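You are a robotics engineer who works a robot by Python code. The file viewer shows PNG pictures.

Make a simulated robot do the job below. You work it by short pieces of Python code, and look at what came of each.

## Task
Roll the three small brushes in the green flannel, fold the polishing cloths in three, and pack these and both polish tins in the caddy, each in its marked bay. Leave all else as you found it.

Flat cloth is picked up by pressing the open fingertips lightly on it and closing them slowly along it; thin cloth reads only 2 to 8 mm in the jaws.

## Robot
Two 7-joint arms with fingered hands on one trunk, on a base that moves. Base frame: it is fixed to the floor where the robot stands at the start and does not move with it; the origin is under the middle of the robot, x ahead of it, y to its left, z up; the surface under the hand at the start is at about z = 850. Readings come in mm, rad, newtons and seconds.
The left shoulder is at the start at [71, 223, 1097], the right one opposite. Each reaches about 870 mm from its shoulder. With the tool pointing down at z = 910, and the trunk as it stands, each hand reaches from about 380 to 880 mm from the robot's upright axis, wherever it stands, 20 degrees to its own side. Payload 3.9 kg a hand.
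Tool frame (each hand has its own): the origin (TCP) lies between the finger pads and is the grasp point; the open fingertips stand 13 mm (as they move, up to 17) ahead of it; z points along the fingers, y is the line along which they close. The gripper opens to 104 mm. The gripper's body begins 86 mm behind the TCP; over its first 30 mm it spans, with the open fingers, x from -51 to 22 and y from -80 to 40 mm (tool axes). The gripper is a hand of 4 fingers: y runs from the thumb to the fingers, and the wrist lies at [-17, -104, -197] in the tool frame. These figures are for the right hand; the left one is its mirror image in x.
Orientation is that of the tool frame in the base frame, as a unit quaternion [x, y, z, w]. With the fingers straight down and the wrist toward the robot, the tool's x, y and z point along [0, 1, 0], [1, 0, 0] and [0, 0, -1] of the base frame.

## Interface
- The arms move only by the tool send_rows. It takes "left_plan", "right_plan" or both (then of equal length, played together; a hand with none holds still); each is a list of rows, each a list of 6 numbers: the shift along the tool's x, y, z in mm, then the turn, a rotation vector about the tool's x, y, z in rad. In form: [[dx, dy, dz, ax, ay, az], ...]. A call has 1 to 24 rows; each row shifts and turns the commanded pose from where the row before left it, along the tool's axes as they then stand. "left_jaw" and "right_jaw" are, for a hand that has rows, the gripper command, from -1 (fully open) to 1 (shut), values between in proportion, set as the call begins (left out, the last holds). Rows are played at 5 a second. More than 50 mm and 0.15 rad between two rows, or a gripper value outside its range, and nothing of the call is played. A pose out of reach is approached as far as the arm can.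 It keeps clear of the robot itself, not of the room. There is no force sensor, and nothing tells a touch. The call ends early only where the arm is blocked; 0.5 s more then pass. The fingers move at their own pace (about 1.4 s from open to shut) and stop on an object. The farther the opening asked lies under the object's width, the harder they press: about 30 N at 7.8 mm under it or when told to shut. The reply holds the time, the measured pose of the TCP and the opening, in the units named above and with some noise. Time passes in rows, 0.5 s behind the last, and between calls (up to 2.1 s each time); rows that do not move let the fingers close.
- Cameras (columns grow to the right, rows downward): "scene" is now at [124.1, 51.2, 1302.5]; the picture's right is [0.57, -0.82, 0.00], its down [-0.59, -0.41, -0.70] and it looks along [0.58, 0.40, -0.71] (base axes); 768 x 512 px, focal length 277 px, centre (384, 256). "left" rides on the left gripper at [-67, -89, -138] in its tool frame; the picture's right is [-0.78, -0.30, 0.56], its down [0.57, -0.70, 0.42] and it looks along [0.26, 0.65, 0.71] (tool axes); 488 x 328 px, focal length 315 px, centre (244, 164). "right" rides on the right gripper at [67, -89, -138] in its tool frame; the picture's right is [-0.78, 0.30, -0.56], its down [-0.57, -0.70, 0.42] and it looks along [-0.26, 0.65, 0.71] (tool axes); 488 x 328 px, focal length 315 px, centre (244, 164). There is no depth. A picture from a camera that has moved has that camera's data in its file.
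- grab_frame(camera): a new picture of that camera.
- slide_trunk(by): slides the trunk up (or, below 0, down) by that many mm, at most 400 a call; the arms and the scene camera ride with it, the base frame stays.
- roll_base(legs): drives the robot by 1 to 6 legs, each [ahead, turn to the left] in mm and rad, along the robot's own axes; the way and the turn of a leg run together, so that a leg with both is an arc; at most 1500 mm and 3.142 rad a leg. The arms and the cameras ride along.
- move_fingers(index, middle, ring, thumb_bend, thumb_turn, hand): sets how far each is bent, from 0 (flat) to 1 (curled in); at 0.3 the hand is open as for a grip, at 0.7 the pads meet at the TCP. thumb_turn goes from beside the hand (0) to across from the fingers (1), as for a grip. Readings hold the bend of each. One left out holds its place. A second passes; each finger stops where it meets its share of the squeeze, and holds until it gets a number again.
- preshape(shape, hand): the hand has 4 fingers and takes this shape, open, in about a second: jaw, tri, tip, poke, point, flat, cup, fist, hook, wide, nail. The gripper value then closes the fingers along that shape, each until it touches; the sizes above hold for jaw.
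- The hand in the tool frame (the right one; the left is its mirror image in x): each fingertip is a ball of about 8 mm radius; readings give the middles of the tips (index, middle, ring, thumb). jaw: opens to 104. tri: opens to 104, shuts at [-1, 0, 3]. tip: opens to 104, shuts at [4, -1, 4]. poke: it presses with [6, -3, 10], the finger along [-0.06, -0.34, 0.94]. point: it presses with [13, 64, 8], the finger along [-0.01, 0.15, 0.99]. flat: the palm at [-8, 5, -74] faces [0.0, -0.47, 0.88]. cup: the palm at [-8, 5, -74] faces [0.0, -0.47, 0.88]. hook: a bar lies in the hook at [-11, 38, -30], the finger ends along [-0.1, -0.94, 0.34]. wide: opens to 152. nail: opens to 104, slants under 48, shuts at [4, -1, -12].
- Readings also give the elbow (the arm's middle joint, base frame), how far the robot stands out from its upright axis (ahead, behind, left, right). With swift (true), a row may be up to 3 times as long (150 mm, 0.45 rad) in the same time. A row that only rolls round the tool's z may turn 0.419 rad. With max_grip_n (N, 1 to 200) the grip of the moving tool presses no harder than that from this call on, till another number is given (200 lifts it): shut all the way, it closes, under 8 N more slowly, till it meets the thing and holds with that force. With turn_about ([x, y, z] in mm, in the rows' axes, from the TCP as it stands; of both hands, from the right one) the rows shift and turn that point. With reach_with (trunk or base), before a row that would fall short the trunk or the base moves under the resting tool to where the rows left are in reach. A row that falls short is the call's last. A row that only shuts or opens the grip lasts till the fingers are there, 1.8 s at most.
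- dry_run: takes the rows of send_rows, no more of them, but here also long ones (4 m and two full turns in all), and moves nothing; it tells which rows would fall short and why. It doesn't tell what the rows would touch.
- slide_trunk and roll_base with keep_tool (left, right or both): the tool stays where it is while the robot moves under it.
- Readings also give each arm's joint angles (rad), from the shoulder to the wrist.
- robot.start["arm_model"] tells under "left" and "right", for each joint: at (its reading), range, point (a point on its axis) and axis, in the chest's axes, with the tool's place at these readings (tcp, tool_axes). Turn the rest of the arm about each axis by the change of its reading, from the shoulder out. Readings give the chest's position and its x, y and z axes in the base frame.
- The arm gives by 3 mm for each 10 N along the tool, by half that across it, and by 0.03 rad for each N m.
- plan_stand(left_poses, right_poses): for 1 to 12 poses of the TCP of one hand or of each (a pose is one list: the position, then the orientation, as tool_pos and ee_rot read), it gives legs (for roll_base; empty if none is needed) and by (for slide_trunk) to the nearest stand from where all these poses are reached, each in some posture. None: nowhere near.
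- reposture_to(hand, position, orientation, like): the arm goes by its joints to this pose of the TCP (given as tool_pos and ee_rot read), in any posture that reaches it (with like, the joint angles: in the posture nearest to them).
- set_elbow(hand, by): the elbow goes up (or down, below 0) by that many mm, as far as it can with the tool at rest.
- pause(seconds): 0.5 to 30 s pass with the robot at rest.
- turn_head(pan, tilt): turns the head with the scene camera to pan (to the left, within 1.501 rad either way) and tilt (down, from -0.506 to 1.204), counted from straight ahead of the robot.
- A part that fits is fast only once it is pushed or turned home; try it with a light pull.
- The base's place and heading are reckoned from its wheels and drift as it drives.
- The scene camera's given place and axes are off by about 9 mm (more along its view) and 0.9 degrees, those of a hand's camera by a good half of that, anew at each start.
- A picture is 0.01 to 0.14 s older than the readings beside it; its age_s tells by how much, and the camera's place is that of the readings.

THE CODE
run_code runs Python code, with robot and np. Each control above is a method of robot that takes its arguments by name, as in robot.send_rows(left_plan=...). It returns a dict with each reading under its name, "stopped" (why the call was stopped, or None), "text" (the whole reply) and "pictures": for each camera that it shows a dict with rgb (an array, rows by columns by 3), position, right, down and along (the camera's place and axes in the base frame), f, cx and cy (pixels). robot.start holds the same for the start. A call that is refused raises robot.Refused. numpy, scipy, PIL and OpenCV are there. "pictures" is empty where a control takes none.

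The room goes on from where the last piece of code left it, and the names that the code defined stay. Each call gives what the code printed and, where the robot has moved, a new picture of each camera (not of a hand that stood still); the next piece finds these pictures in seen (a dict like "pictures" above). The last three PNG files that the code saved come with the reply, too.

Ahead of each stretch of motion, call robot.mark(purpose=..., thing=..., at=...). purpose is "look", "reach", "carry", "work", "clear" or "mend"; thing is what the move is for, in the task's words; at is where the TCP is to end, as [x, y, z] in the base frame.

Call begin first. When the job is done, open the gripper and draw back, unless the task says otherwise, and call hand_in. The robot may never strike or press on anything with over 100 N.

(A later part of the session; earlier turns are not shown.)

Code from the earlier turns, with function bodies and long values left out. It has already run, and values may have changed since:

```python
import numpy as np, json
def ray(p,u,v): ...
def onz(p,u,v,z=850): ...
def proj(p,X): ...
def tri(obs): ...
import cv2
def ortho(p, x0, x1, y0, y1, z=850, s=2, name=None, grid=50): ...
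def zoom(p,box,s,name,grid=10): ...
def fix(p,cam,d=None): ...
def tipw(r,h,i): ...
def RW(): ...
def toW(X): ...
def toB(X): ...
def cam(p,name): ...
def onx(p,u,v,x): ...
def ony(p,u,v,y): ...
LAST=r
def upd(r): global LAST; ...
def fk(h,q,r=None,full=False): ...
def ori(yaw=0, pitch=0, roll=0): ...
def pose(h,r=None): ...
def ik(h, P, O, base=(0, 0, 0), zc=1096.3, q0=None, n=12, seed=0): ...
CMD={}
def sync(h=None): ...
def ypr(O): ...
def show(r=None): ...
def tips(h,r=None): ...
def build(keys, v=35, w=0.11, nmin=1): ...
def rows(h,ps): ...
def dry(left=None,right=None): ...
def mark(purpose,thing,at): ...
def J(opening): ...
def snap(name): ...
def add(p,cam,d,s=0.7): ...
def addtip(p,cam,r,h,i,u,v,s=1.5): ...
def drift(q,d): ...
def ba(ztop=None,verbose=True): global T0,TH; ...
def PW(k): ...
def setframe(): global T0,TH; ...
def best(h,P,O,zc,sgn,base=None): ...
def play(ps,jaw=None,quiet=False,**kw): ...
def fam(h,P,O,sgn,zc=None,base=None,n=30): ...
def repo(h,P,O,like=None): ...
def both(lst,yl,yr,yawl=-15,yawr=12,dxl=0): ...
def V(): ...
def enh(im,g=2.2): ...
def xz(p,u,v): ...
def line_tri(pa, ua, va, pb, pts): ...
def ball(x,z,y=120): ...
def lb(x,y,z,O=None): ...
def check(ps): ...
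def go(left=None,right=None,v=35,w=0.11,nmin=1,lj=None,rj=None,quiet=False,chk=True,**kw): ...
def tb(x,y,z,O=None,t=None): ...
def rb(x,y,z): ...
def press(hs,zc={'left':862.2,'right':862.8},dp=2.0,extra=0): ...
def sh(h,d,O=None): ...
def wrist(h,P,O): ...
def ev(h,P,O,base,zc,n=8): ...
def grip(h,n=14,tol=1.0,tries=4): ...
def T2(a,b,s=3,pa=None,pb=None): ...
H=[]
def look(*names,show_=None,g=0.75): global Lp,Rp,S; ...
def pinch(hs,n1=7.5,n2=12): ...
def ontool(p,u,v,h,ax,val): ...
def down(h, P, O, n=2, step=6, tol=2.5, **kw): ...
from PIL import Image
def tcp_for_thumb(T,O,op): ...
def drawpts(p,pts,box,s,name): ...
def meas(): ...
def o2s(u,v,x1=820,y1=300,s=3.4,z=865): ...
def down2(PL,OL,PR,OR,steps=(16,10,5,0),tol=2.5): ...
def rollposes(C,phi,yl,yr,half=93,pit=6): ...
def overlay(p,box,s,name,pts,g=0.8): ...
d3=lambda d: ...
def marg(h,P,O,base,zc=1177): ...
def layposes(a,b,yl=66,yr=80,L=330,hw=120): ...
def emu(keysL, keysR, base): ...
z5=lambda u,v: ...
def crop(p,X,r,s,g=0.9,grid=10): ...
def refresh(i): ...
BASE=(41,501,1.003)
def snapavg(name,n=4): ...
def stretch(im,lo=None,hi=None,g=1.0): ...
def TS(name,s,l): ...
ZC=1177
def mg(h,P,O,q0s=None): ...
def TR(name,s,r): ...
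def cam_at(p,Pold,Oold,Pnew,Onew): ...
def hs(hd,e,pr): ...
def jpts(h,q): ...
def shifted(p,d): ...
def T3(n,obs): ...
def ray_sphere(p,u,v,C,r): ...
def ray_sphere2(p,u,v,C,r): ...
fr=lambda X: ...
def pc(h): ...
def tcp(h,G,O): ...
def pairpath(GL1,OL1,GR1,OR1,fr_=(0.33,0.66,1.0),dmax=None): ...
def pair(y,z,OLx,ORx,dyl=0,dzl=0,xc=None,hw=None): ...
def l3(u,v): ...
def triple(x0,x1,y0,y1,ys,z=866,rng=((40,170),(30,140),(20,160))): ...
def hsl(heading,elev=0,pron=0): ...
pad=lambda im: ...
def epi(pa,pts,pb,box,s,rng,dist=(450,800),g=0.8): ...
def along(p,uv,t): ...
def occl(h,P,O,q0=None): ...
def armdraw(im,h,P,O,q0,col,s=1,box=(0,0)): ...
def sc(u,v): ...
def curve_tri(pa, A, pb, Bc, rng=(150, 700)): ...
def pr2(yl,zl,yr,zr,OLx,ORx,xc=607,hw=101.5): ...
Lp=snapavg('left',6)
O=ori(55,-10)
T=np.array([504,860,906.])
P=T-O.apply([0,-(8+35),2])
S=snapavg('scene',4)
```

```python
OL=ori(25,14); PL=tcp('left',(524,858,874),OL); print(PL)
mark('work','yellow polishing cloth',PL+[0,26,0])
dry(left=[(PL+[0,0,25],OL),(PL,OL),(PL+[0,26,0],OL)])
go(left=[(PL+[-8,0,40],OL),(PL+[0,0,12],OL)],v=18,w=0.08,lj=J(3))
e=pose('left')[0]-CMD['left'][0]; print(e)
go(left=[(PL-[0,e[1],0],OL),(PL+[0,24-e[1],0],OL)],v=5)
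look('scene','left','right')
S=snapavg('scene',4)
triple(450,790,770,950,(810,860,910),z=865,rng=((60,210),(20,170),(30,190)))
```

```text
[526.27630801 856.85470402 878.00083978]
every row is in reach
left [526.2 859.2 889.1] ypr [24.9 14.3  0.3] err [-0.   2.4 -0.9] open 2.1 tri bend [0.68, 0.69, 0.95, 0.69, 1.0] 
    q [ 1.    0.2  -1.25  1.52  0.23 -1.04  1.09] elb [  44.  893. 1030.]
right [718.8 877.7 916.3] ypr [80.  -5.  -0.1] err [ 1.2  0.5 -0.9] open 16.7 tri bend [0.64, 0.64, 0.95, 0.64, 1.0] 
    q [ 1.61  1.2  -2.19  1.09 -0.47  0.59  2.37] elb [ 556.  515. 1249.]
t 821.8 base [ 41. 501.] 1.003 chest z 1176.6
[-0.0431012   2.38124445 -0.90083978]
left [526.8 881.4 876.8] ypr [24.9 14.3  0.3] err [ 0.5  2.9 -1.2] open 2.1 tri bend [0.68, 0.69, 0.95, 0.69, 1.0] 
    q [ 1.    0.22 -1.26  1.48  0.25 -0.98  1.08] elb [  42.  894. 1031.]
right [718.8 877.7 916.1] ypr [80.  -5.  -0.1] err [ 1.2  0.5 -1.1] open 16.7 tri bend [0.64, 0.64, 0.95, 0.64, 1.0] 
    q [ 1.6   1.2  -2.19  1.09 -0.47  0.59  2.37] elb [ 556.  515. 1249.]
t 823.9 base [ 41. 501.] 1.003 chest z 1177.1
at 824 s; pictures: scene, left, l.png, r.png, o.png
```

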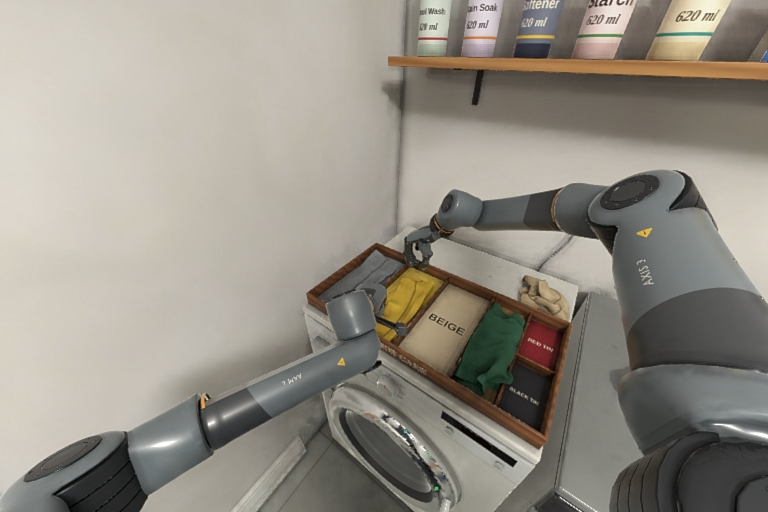

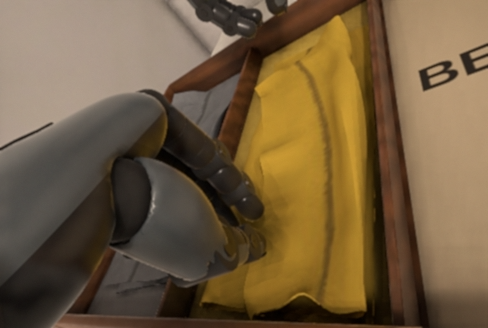

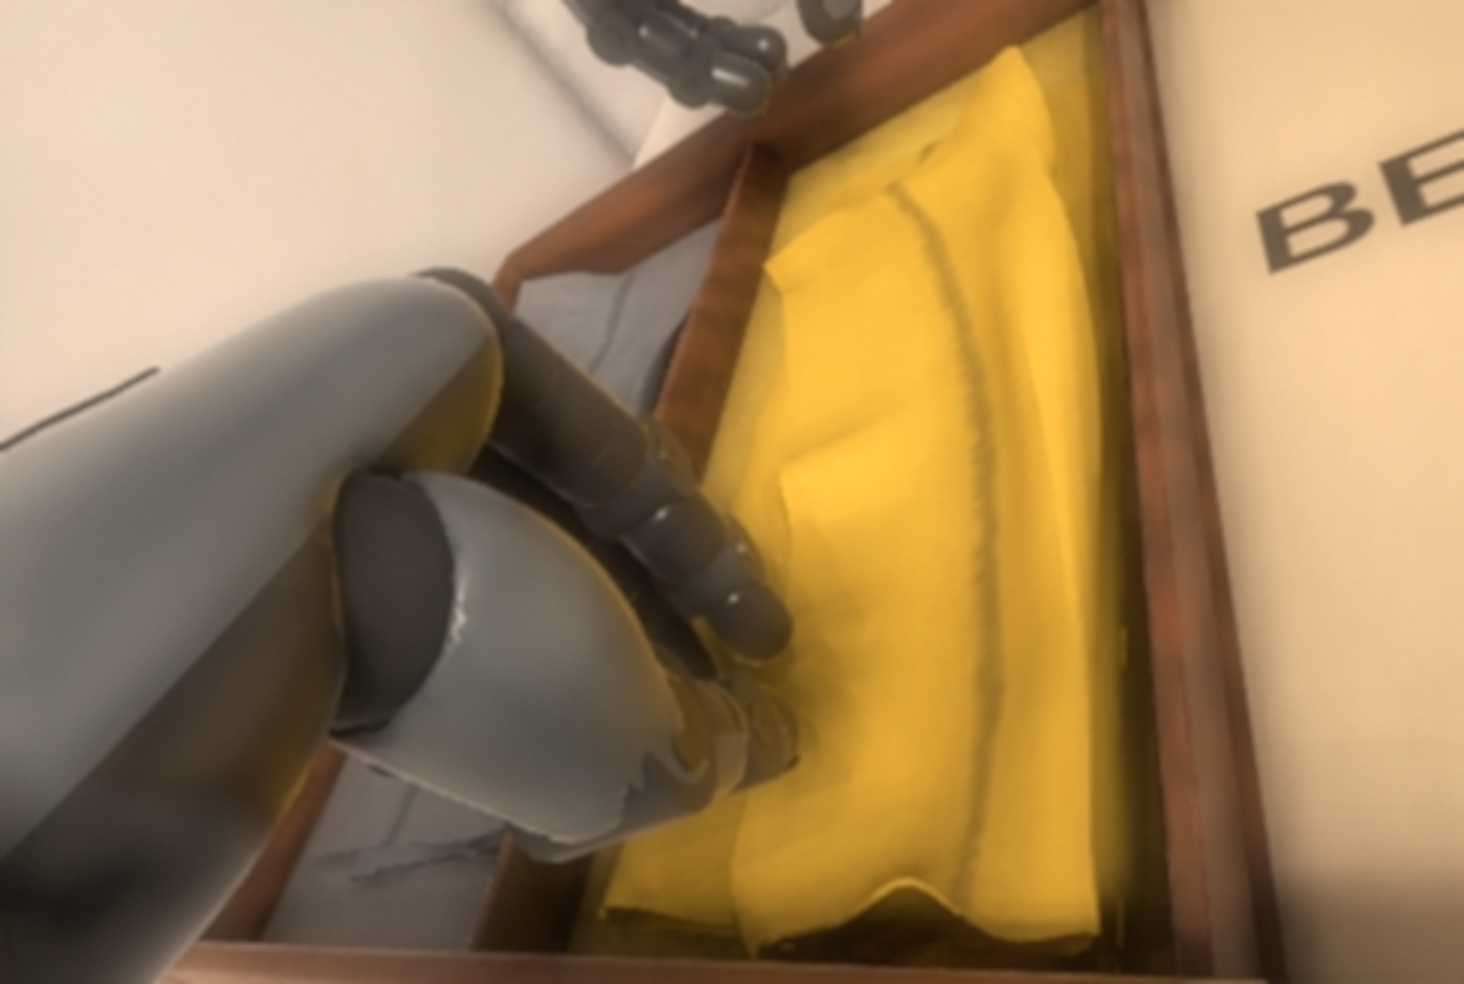

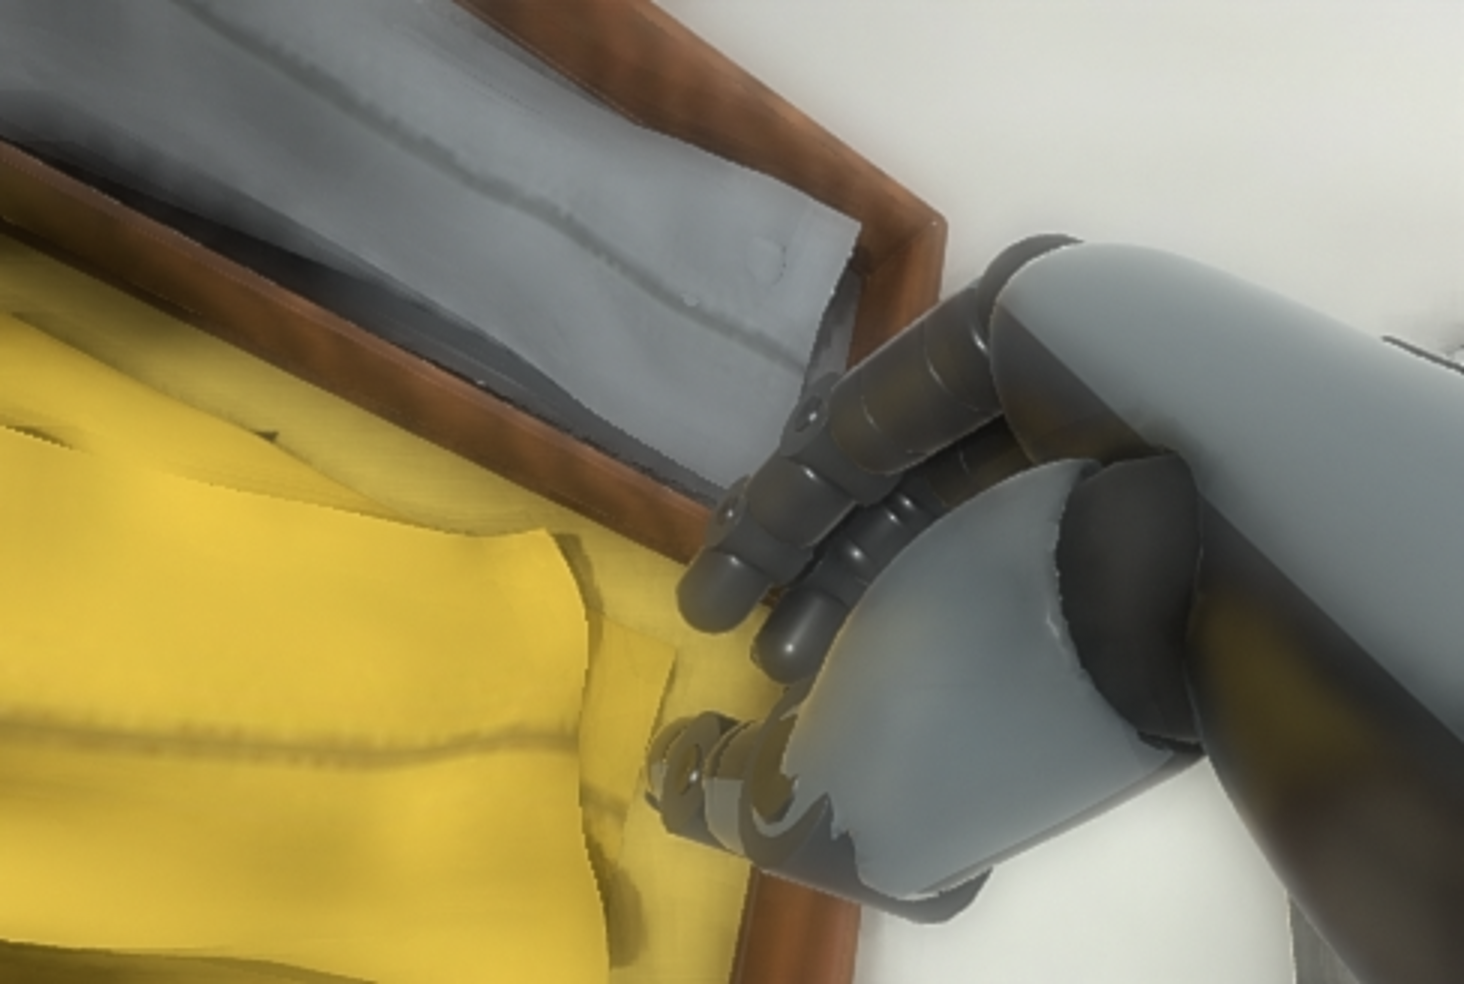

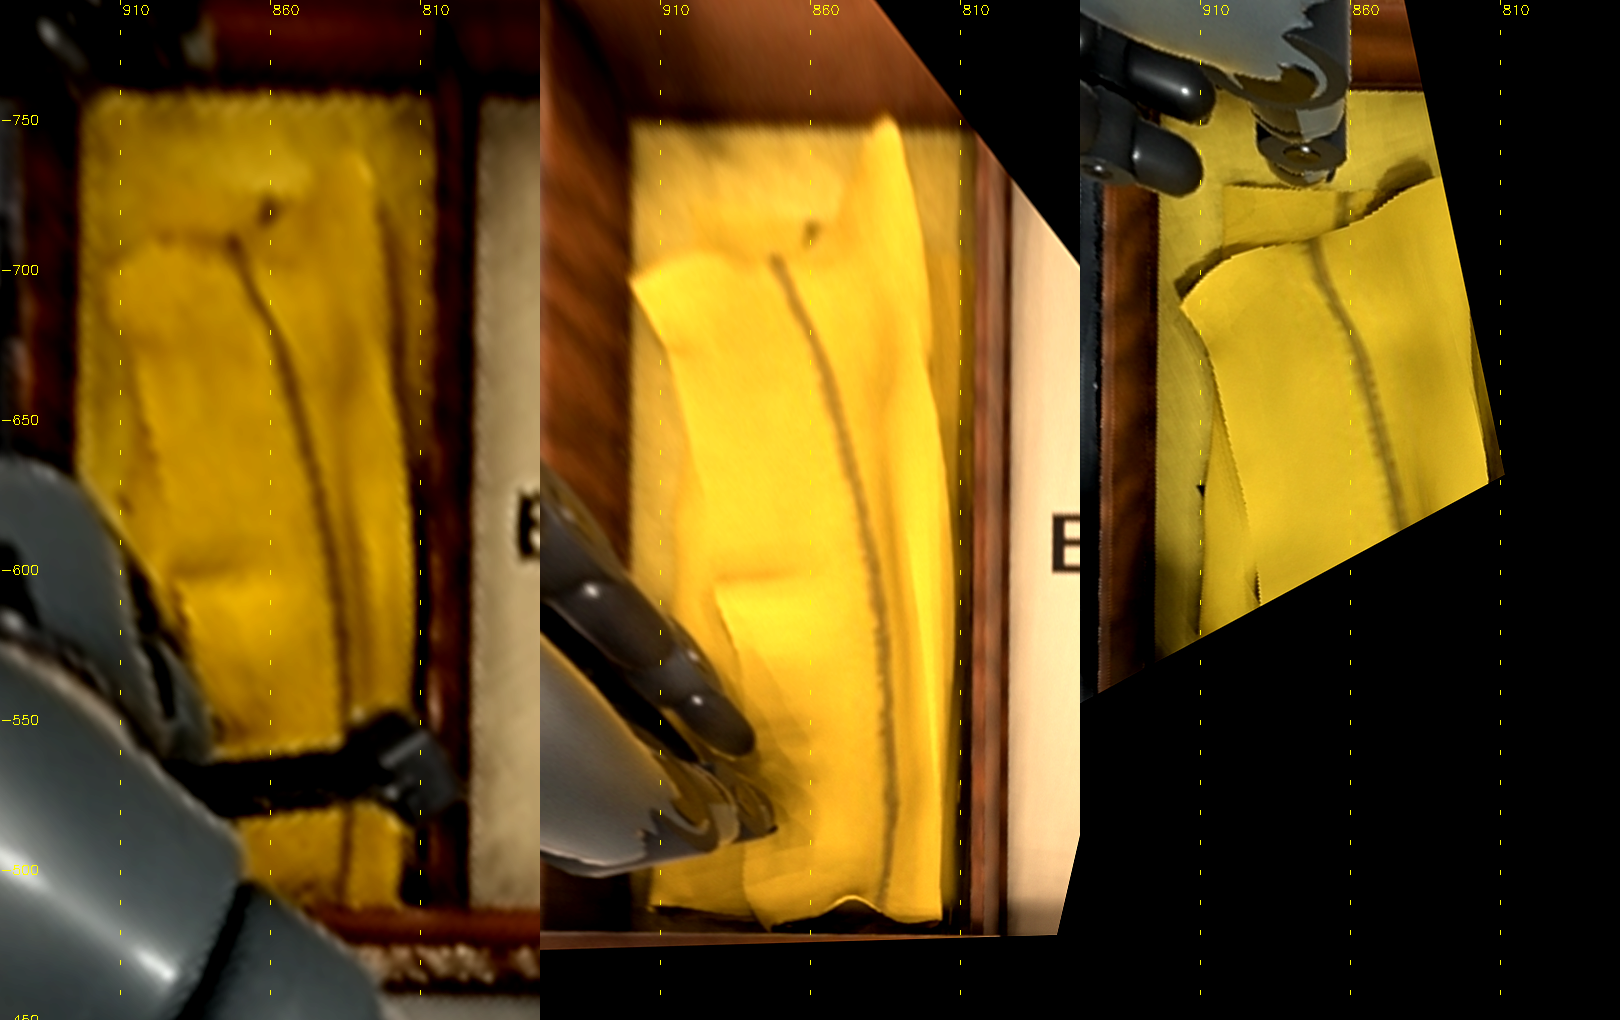

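```python
S=snapavg('scene',8)
Image.fromarray(stretch(zoom(S,(505,262,585,332),14,None,grid=10),40,220)).save('a.png')
bc=np.array([840,540,880.]); cands=[]
for i,p in enumerate(H):
    if p.get('cam') in('left','right'):
        D=bc-p['position']
        if D@p['along']>50:
            u,v=proj(p,bc)
            if 0<u<488 and 0<v<328 and np.linalg.norm(D)<650: cands.append((i,p['cam'][0],int(u),int(v),int(np.linalg.norm(D))))
print(cands); print({k:v for k,v in LAST.items() if 'stand' in k or 'out' in k or 'robot' in k})
```

```text
[(65, 'r', 60, 3, 574), (67, 'r', 60, 3, 574), (97, 'l', 56, 258, 588), (105, 'l', 56, 258, 587), (111, 'l', 118, 183, 547), (114, 'l', 118, 184, 547), (121, 'l', 118, 184, 548), (124, 'l', 118, 184, 547), (173, 'l', 53, 304, 527), (177, 'l', 90, 294, 519), (179, 'l', 90, 294, 519), (181, 'l', 91, 293, 522), (183, 'l', 91, 293, 522), (185, 'l', 90, 294, 521), (187, 'l', 35, 300, 489), (198, 'l', 17, 278, 481), (201, 'l', 43, 289, 491), (204, 'l', 70, 304, 502), (208, 'l', 70, 304, 501), (211, 'l', 133, 223, 575), (215, 'r', 283, 317, 375), (218, 'r', 274, 305, 369), (235, 'r', 204, 139, 471)]
{"left joints allow a turn about the tool's z of": [0.873, -1.047], 'robot x, y, heading': [-153.8, 481.1, 1.377], 'stands out': [746.0, 239.0, 297.0, 518.0]}
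at 824 s; pictures: a.png
```

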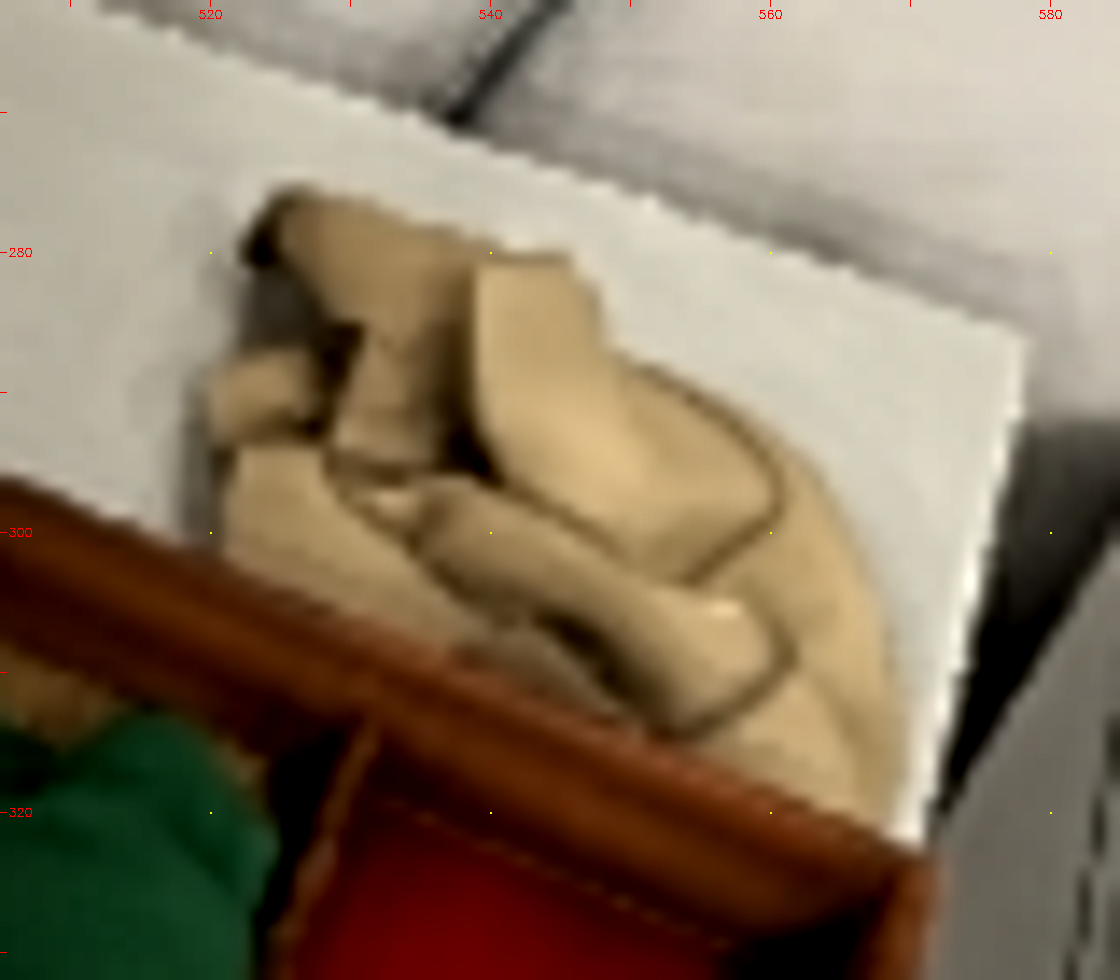

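```python
mark('clear','yellow polishing cloth',(690,680,1030))
kl=[(CMD['left'][0]+[-4,0,30],ori(25,16)),((470,870,990),ori(20,26)),((410,850,1060),ori(15,38))]
kr=[(CMD['right'][0]+[0,-10,35],ori(76,0)),((705,780,1005),ori(48,6)),((690,680,1030),ori(18,10))]
dry(left=kl,right=kr)
go(left=kl,right=kr,v=30,w=0.12,rj=J(40))
look('scene','left','right')
S=snapavg('scene',4)
Image.fromarray(stretch(zoom(S,(295,230,455,360),7,None,grid=10),30,220,0.8)).save('s.png')
```

```text
right hand would fall short: row 3 (row 3: joint 5, 7 at its end (1 is at the shoulder); short by 77.0 mm and 0.401 rad; another posture of the arm reaches the last pose; with reach_with the robot looks for a place from which the rows are in reach)
Traceback (most recent call last):
  File "code382", line 5, in <module>
    go(left=kl,right=kr,v=30,w=0.12,rj=J(40))
    ~~^^^^^^^^^^^^^^^^^^^^^^^^^^^^^^^^^^^^^^^
  File "code43", line 10, in go
    if chk and len(ps[list(ps)[0]])>1: check(ps)
                                       ~~~~~^^^^
  File "code43", line 6, in check
    raise RuntimeError('DRY: '+'\n'.join(l for l in d['text'].split('\n') if 'fingertips at' not in l))
RuntimeError: DRY: right hand would fall short: row 8, 9, 10, 11 (row 8: joint 5, 7 at its end (1 is at the shoulder); short by 21.0 mm and 0.122 rad; another posture of the arm reaches the last pose; with reach_with the robot looks for a place from which the rows are in reach)
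at 824 s; pictures: scene
```

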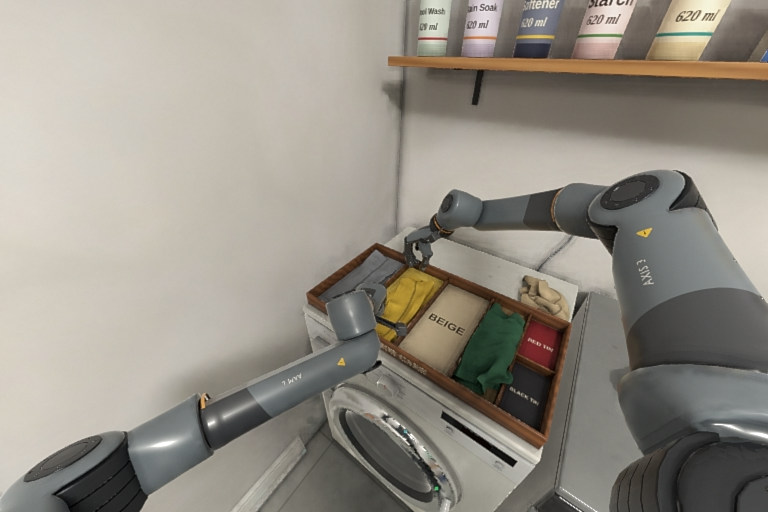

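```python
import inspect
show()
```

```text
left [526.8 881.4 876.8] ypr [24.9 14.3  0.3] err [ 0.5  2.9 -1.2] open 2.1 tri bend [0.68, 0.69, 0.95, 0.69, 1.0] 
    q [ 1.    0.22 -1.26  1.48  0.25 -0.98  1.08] elb [  42.  894. 1031.]
right [718.8 877.7 916.1] ypr [80.  -5.  -0.1] err [ 1.2  0.5 -1.1] open 16.7 tri bend [0.64, 0.64, 0.95, 0.64, 1.0] 
    q [ 1.6   1.2  -2.19  1.09 -0.47  0.59  2.37] elb [ 556.  515. 1249.]
t 823.9 base [ 41. 501.] 1.003 chest z 1177.1
at 824 s; pictures: none, as the robot has not moved
```

```python
look('scene','left','right')
Image.fromarray(enh(np.array(Image.fromarray(S['rgb']).resize((1536,1024),Image.BICUBIC)),0.75)).save('s.png')
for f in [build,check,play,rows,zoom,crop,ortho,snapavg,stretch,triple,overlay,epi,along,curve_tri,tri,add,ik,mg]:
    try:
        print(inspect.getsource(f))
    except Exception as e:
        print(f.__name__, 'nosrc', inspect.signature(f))
```

```text
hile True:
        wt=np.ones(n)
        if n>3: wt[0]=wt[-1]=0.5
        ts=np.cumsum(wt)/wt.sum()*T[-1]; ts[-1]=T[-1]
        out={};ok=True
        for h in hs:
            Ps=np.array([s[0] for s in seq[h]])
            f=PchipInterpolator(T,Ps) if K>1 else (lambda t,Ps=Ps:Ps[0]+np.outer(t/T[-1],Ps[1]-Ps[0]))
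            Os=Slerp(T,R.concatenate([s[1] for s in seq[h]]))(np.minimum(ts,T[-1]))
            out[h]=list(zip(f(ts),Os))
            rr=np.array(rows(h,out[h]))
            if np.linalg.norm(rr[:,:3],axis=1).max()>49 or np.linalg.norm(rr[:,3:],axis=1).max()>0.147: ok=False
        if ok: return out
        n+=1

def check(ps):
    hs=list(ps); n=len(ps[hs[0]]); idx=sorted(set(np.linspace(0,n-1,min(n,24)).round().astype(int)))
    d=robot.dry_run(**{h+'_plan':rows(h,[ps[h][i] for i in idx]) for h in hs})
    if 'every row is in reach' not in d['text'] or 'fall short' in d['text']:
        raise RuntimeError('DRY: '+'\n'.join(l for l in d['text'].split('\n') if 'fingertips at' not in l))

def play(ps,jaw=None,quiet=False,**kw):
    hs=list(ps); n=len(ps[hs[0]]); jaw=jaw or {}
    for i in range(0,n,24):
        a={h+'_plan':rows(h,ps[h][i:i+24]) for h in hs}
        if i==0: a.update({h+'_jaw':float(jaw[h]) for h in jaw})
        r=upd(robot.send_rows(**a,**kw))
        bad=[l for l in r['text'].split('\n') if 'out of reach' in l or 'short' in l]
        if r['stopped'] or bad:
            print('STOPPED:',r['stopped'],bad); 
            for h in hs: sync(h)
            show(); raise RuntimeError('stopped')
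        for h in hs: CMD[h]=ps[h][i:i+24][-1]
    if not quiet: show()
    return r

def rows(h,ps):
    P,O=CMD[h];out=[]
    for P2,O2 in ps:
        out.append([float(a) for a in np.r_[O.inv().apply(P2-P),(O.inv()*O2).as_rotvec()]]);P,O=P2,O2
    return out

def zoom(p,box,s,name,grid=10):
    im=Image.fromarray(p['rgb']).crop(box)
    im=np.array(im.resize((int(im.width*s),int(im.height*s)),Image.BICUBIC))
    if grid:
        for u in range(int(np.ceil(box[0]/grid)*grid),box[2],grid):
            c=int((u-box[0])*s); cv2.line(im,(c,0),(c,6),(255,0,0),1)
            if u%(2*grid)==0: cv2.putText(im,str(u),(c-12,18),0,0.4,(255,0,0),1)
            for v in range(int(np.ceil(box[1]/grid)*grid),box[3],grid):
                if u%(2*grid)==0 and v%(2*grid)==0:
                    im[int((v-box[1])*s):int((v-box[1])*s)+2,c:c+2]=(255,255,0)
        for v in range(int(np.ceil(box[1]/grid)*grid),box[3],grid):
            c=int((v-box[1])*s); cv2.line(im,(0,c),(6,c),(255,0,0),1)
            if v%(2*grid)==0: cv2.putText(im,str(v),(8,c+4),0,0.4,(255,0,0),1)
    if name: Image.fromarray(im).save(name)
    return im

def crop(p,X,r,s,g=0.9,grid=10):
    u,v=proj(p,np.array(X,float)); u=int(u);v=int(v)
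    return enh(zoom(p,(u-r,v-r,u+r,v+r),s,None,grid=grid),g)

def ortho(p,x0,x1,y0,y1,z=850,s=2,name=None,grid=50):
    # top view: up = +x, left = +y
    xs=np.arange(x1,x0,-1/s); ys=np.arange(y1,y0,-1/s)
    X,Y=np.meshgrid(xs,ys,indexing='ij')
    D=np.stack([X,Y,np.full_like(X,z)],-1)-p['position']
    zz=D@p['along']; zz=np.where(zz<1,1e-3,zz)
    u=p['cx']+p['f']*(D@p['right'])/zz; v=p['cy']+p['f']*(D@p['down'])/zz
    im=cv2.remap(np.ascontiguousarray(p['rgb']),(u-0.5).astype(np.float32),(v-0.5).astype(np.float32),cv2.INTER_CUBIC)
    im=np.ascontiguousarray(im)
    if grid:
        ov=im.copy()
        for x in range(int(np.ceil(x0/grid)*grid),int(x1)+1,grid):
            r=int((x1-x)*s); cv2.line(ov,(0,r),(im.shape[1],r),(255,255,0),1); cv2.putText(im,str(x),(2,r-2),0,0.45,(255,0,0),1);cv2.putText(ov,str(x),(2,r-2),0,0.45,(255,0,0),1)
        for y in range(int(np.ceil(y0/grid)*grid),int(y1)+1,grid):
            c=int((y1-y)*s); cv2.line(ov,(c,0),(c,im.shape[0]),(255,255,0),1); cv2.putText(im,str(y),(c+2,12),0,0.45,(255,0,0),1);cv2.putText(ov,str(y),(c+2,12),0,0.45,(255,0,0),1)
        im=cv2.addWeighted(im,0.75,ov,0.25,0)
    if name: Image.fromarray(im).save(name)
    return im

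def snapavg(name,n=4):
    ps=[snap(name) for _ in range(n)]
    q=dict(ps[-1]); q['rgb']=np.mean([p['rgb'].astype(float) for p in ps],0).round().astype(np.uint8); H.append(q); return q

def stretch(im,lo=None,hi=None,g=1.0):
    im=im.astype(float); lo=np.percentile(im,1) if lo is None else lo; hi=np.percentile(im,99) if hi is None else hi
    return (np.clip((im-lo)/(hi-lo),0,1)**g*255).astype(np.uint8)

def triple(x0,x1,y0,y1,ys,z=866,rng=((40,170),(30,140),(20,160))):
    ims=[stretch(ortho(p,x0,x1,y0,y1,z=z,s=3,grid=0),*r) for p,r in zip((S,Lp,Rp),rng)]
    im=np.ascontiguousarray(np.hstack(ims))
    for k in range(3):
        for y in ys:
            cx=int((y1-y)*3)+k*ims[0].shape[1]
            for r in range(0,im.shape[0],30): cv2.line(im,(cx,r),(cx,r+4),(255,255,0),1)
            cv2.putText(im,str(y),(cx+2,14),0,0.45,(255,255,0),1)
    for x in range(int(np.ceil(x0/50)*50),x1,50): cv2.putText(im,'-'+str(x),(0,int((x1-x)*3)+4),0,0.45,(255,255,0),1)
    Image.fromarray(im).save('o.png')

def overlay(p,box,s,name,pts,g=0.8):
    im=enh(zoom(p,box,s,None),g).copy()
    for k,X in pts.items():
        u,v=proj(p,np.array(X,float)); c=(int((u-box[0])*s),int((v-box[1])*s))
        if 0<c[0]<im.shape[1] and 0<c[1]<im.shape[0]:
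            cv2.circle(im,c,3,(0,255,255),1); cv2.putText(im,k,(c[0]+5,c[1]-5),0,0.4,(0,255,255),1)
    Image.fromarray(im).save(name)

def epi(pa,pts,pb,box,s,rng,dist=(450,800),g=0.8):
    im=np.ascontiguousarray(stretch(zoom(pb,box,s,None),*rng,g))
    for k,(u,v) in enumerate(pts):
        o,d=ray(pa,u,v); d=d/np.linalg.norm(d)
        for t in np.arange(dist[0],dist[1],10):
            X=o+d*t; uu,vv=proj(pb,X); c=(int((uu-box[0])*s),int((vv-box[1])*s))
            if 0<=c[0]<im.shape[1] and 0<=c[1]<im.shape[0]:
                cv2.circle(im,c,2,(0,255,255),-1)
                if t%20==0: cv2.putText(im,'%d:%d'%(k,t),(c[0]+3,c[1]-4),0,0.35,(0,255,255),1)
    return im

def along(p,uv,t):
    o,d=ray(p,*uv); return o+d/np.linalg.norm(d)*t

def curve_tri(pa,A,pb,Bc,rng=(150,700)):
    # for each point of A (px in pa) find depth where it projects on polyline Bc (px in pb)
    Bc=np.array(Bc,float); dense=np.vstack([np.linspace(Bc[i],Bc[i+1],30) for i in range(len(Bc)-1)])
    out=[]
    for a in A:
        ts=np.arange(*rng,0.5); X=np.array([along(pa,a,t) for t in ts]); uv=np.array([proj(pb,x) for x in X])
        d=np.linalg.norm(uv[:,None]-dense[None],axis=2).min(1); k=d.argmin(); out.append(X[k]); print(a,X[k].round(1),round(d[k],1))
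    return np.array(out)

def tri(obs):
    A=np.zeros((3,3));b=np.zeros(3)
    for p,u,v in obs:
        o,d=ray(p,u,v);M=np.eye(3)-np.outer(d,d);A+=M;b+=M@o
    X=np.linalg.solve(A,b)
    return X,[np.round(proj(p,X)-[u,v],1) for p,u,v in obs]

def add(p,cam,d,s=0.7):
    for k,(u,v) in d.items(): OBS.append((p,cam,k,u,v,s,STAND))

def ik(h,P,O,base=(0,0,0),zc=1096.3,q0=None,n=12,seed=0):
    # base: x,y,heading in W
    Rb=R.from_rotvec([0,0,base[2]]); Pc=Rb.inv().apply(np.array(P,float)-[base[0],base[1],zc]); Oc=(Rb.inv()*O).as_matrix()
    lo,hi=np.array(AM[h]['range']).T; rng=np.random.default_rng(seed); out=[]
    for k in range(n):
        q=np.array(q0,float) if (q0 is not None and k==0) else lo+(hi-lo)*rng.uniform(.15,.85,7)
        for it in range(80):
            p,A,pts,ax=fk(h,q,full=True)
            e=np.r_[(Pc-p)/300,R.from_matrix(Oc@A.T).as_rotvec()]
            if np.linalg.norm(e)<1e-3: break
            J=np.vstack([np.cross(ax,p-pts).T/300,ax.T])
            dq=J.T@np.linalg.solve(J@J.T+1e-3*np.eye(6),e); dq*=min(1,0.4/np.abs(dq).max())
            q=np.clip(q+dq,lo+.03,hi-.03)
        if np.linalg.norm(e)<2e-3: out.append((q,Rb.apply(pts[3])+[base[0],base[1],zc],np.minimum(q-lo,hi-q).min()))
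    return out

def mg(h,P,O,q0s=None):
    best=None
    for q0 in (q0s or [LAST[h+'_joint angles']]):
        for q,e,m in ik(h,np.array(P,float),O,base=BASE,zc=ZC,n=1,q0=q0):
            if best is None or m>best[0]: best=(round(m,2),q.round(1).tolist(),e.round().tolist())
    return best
at 824 s; pictures: l.png, r.png, s.png
```

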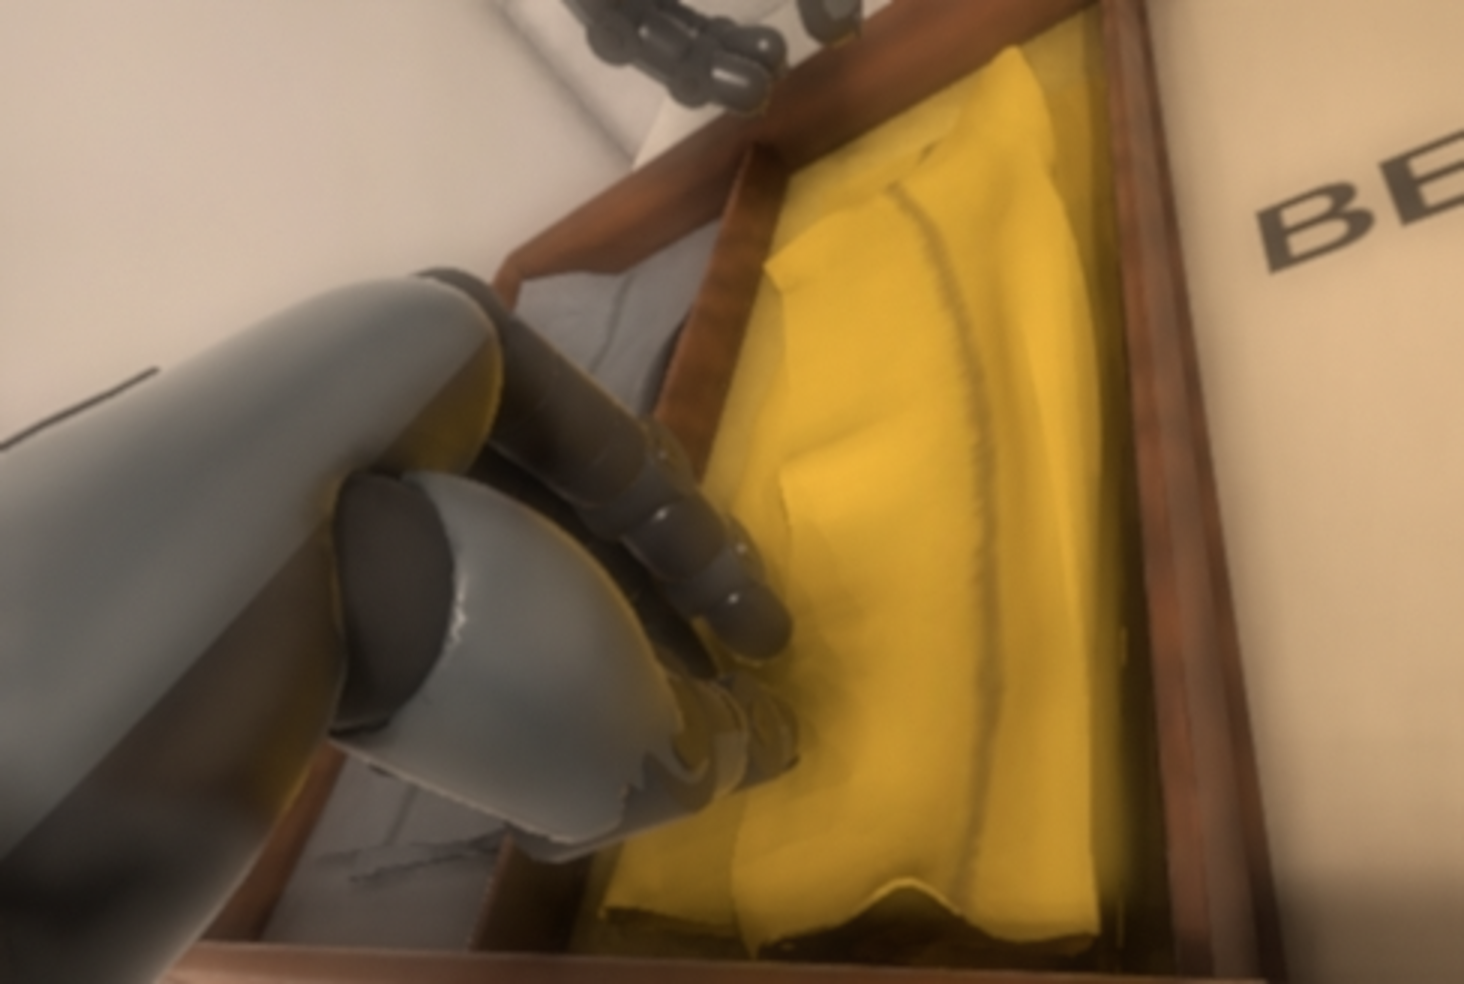

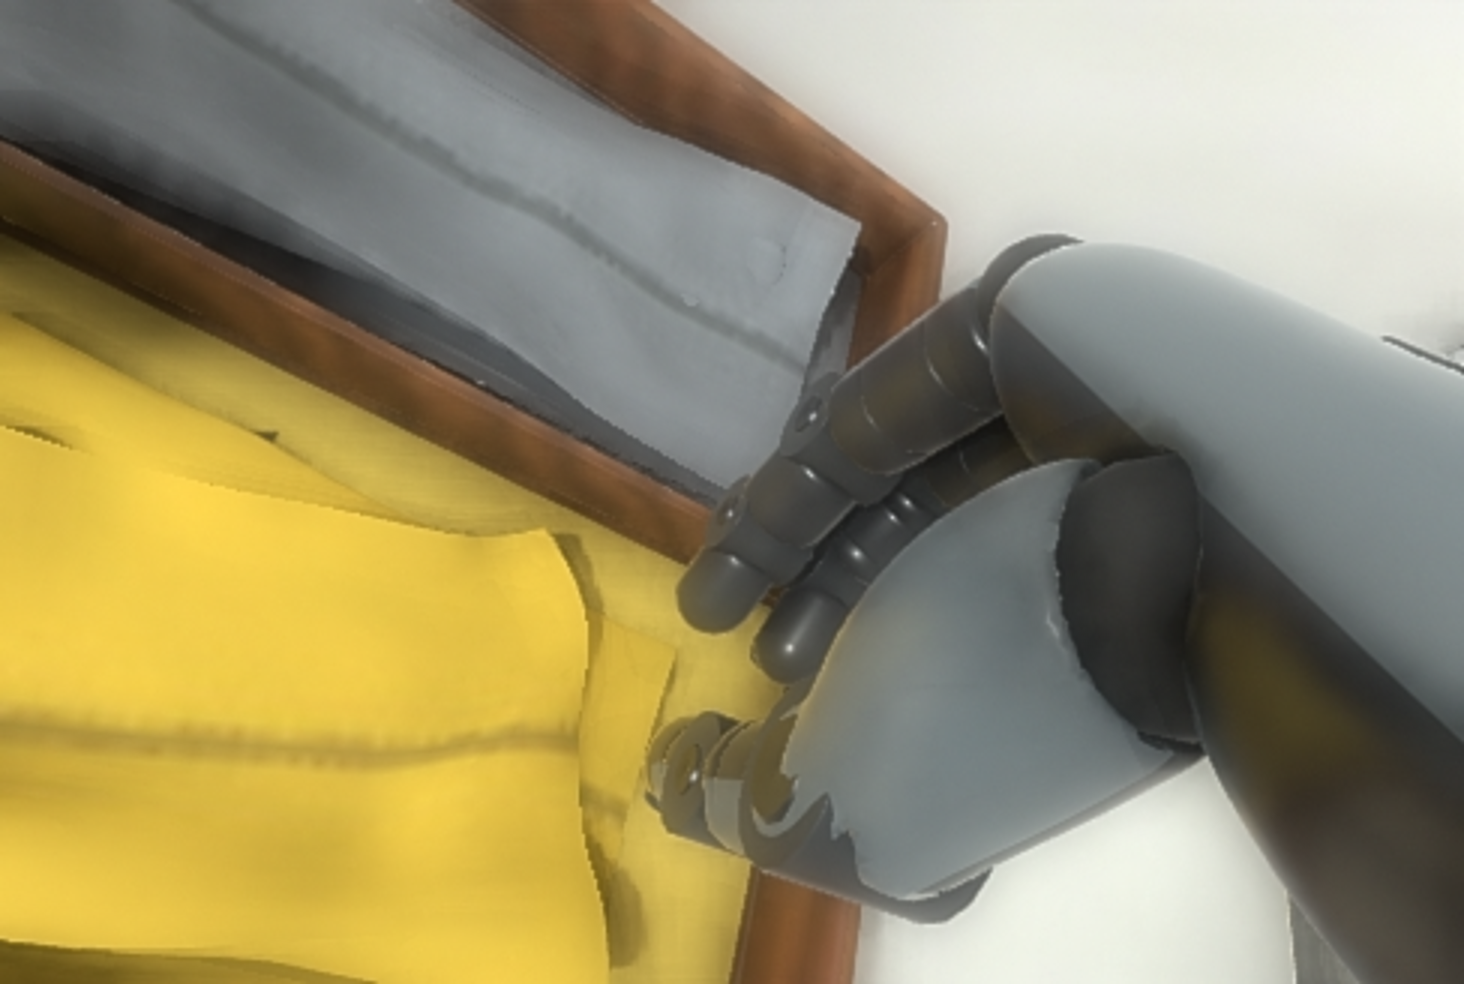

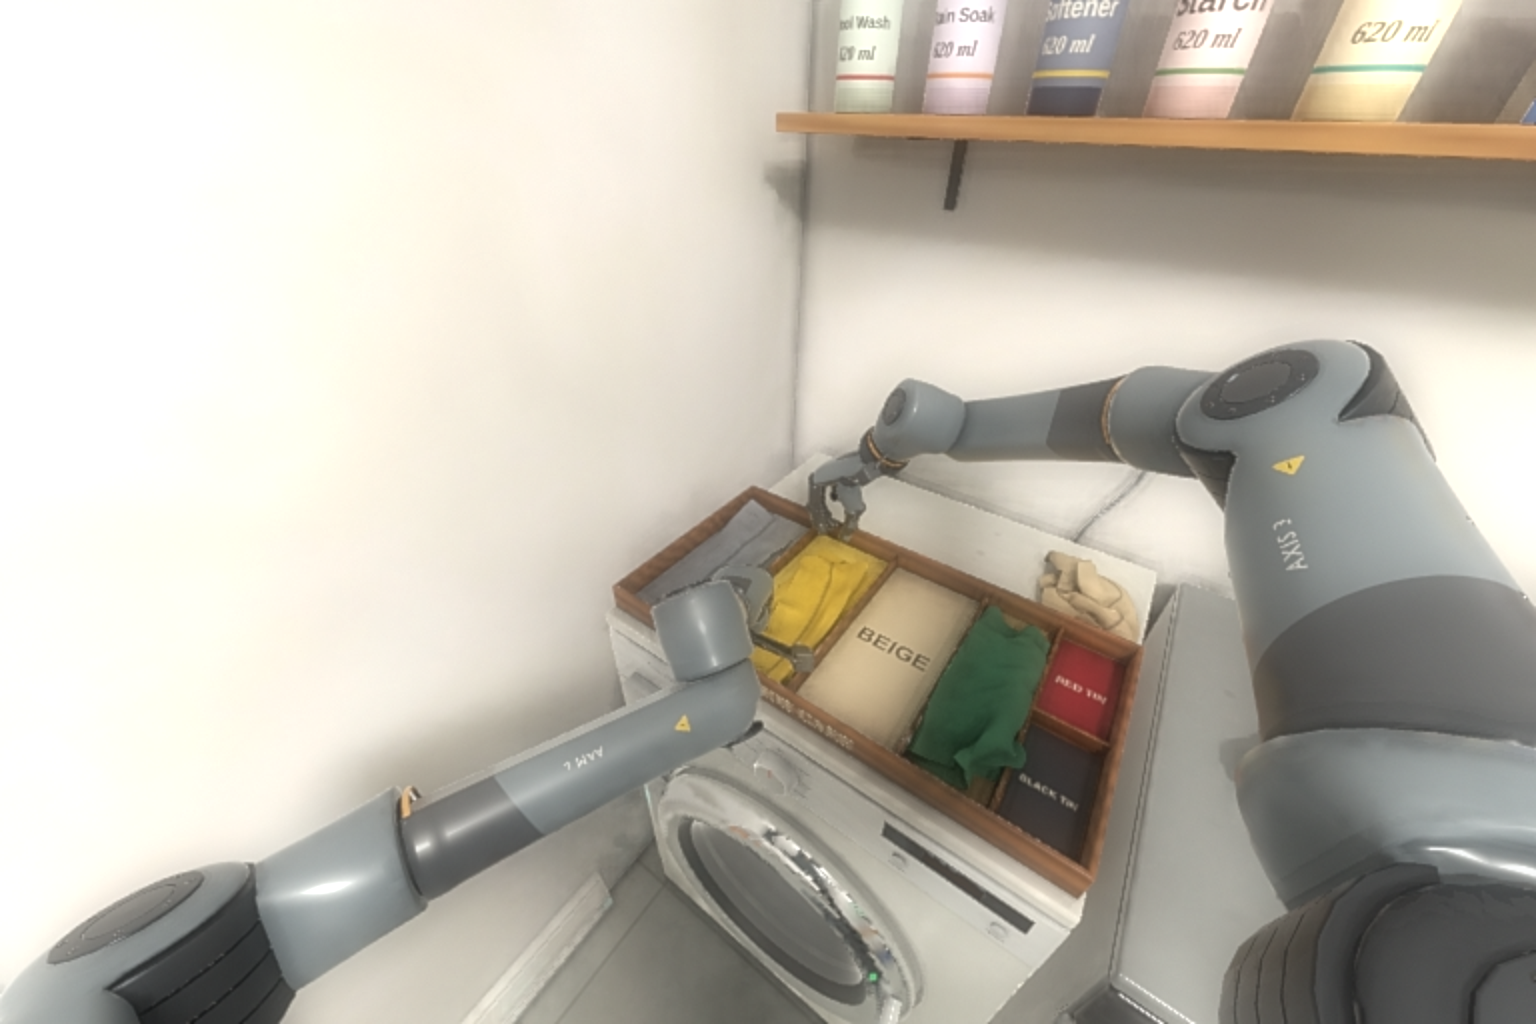

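```python
SB3=snapavg('scene',8)
im=stretch(zoom(SB3,(505,262,585,332),13,None,grid=5),60,240)
Image.fromarray(im).save('z.png')
print(SB3['position'],BASE,ZC)
# earlier scene pictures that show the heap
idx=[]
X=np.array([840,540,870.])
last=None
for i,p in enumerate(H):
    try:
        uv=proj(p,X); d=(X-p['position'])@p['along']
    except Exception as e: continue
    h,w=p['rgb'].shape[:2]
    if d>0 and 10<uv[0]<w-10 and 10<uv[1]<h-10:
        key=(w,tuple((p['position']/40).round()))
        if key!=last: print(i,w,p['position'].round(),uv.round(),round(d)); last=key
```

```text
[ 145.67165422  600.63959804 1400.50919282] (41, 501, 1.003) 1177
0 768 [ 181.   20. 1380.] [264. 182.] 875
4 768 [ 181.   20. 1379.] [264. 181.] 874
7 768 [ 181.   21. 1380.] [264. 182.] 875
24 488 [ 399.  -83. 1002.] [406. 177.] 688
25 488 [408. -81. 979.] [417. 173.] 670
26 768 [ 181.   20. 1382.] [264. 182.] 876
27 488 [407. -80. 983.] [415. 173.] 671
28 768 [ 181.   20. 1382.] [264. 182.] 876
29 488 [408. -80. 983.] [415. 173.] 671
30 768 [ 181.   20. 1382.] [264. 182.] 876
31 488 [408. -78. 983.] [414. 174.] 670
32 768 [ 181.   20. 1381.] [264. 182.] 875
65 488 [ 528.   93. 1060.] [64. 11.] 461
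66 768 [ 182.   21. 1381.] [264. 182.] 874
67 488 [ 527.   93. 1060.] [64. 11.] 462
69 768 [ 182.   21. 1381.] [264. 182.] 874
72 488 [ 545.  -55. 1063.] [79. 89.] 600
73 768 [ 182.   21. 1381.] [264. 182.] 874
74 488 [ 510.  -65. 1060.] [62. 68.] 598
75 768 [ 182.   21. 1381.] [264. 182.] 874
76 488 [ 510.  -65. 1060.] [62. 68.] 598
77 768 [ 182.   21. 1380.] [264. 181.] 874
78 488 [ 438. -172. 1105.] [244.  74.] 817
80 768 [ 182.   21. 1380.] [264. 181.] 874
81 488 [ 461.  -44. 1117.] [216. 180.] 735
82 768 [ 182.   21. 1380.] [264. 181.] 873
83 488 [ 494.   25. 1092.] [387. 246.] 584
84 768 [ 182.   21. 1381.] [264. 182.] 874
85 488 [ 497.   25. 1094.] [388. 247.] 582
86 768 [ 183.   21. 1381.] [264. 182.] 874
97 488 [ 438.  191. 1130.] [ 62. 260.] 496
98 488 [ 449. -193. 1062.] [450. 105.] 705
99 488 [ 444. -190. 1007.] [472.  92.] 671
100 768 [ 182.   21. 1380.] [264. 181.] 874
101 488 [ 433. -181. 1035.] [468. 102.] 679
104 768 [ 182.   21. 1380.] [264. 181.] 874
105 488 [ 438.  192. 1130.] [ 63. 260.] 496
107 768 [ 182.   21. 1380.] [264. 181.] 873
111 488 [ 407.  332. 1144.] [123. 185.] 515
112 768 [ 182.   21. 1381.] [264. 182.] 874
114 488 [ 408.  331. 1144.] [123. 186.] 515
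115 768 [ 182.   21. 1381.] [264. 182.] 874
116 488 [ 419. -122. 1038.] [439.  75.] 664
117 768 [ 182.   21. 1381.] [264. 182.] 874
118 488 [ 426. -115. 1055.] [430.  78.] 668
119 768 [ 182.   21. 1381.] [264. 182.] 874
121 488 [ 408.  331. 1145.] [124. 187.] 515
122 768 [ 182.   21. 1380.] [264. 181.] 873
124 488 [ 408.  331. 1145.] [123. 187.] 515
125 768 [ 182.   21. 1380.] [264. 182.] 874
163 768 [ 182.   21. 1380.] [264. 181.] 873
166 768 [ 183.   21. 1381.] [264. 182.] 874
169 768 [ 183.   21. 1379.] [264. 181.] 873
173 488 [ 469.  238. 1103.] [ 60. 306.] 428
175 768 [ 182.   21. 1379.] [264. 181.] 873
177 488 [ 410.  369. 1118.] [ 97. 297.] 444
187 488 [ 570.  186. 1084.] [ 44. 301.] 391
188 768 [ 182.   21. 1380.] [264. 181.] 873
193 768 [ 182.   21. 1380.] [264. 182.] 874
198 488 [ 577.  170. 1039.] [ 26. 280.] 382
200 768 [ 182.   21. 1380.] [264. 181.] 874
201 488 [ 584.  167. 1072.] [ 52. 292.] 399
203 768 [ 183.   21. 1380.] [264. 181.] 873
204 488 [ 595.  166. 1109.] [ 77. 306.] 416
206 768 [ 183.   21. 1380.] [264. 181.] 873
208 488 [ 595.  167. 1109.] [ 77. 305.] 416
210 768 [ 183.   21. 1380.] [264. 181.] 873
211 488 [ 548.  126. 1153.] [139. 225.] 541
213 768 [ 118.  245. 1380.] [558. 217.] 783
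218 488 [ 585.  519. 1147.] [268. 308.] 342
219 768 [ 125.  248. 1379.] [552. 216.] 785
231 768 [ 125.  247. 1380.] [552. 216.] 785
235 488 [ 531.  319. 1159.] [201. 143.] 472
237 768 [ 140.  603. 1401.] [548. 301.] 751
240 768 [ 145.  601. 1400.] [548. 302.] 746
at 824 s; pictures: z.png
```

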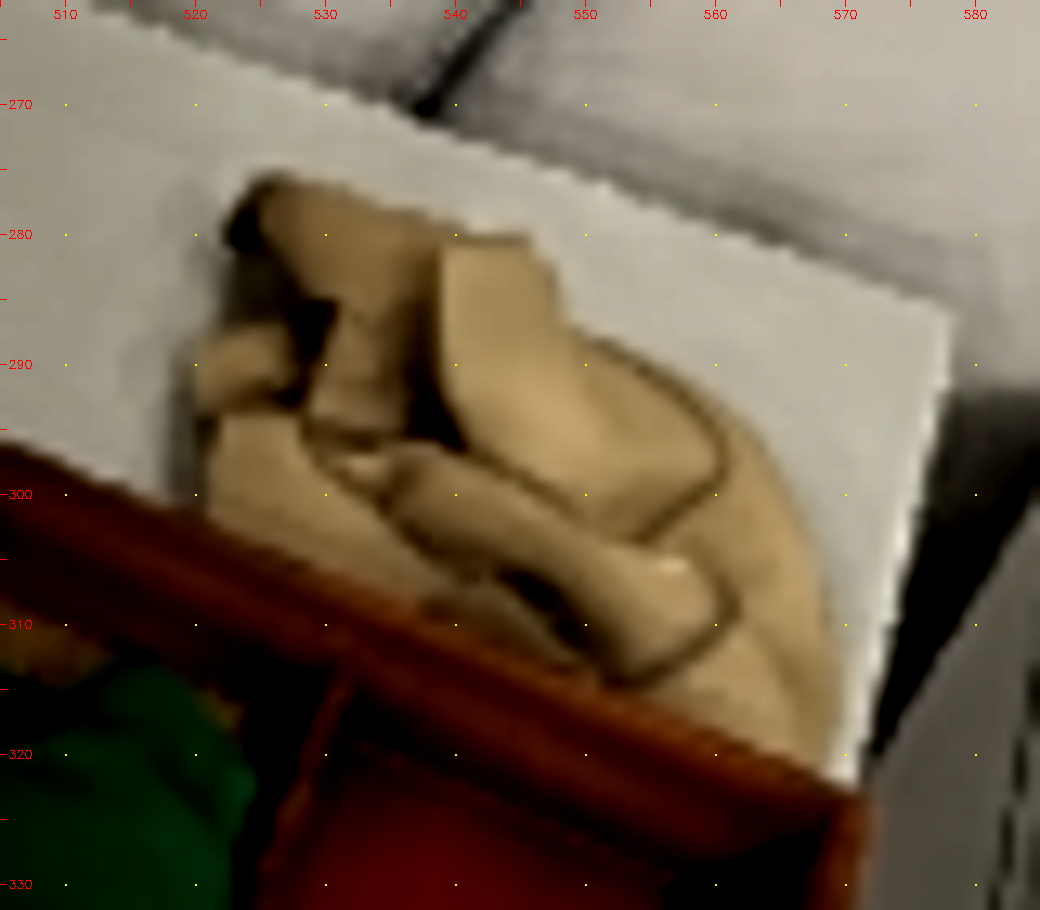

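```python
def mosaic(ids,X,rmm=110,size=480,cols=3):
    ims=[]
    for i in ids:
        p=H[i] if isinstance(i,int) else i
        d=(np.array(X)-p['position'])@p['along']; r=int(p['f']*rmm/d)
        u,v=proj(p,np.array(X,float)); u=int(u); v=int(v)
        im=zoom(p,(u-r,v-r,u+r,v+r),size/(2*r),None,grid=10)
        im=np.array(Image.fromarray(im).resize((size,size)))
        im=np.ascontiguousarray(stretch(im,20,np.percentile(im,97),0.9))
        cv2.putText(im,str(i) if isinstance(i,int) else 'p',(size-50,size-10),0,0.6,(0,255,255),2)
        ims.append(im)
    while len(ims)%cols: ims.append(np.zeros_like(ims[0]))
    return np.vstack([np.hstack(ims[k:k+cols]) for k in range(0,len(ims),cols)])
Image.fromarray(mosaic([218,235,211,208,187,111,177,231,SB3],[840,540,870])).save('z.png')
```

```text
at 824 s; pictures: z.png
```

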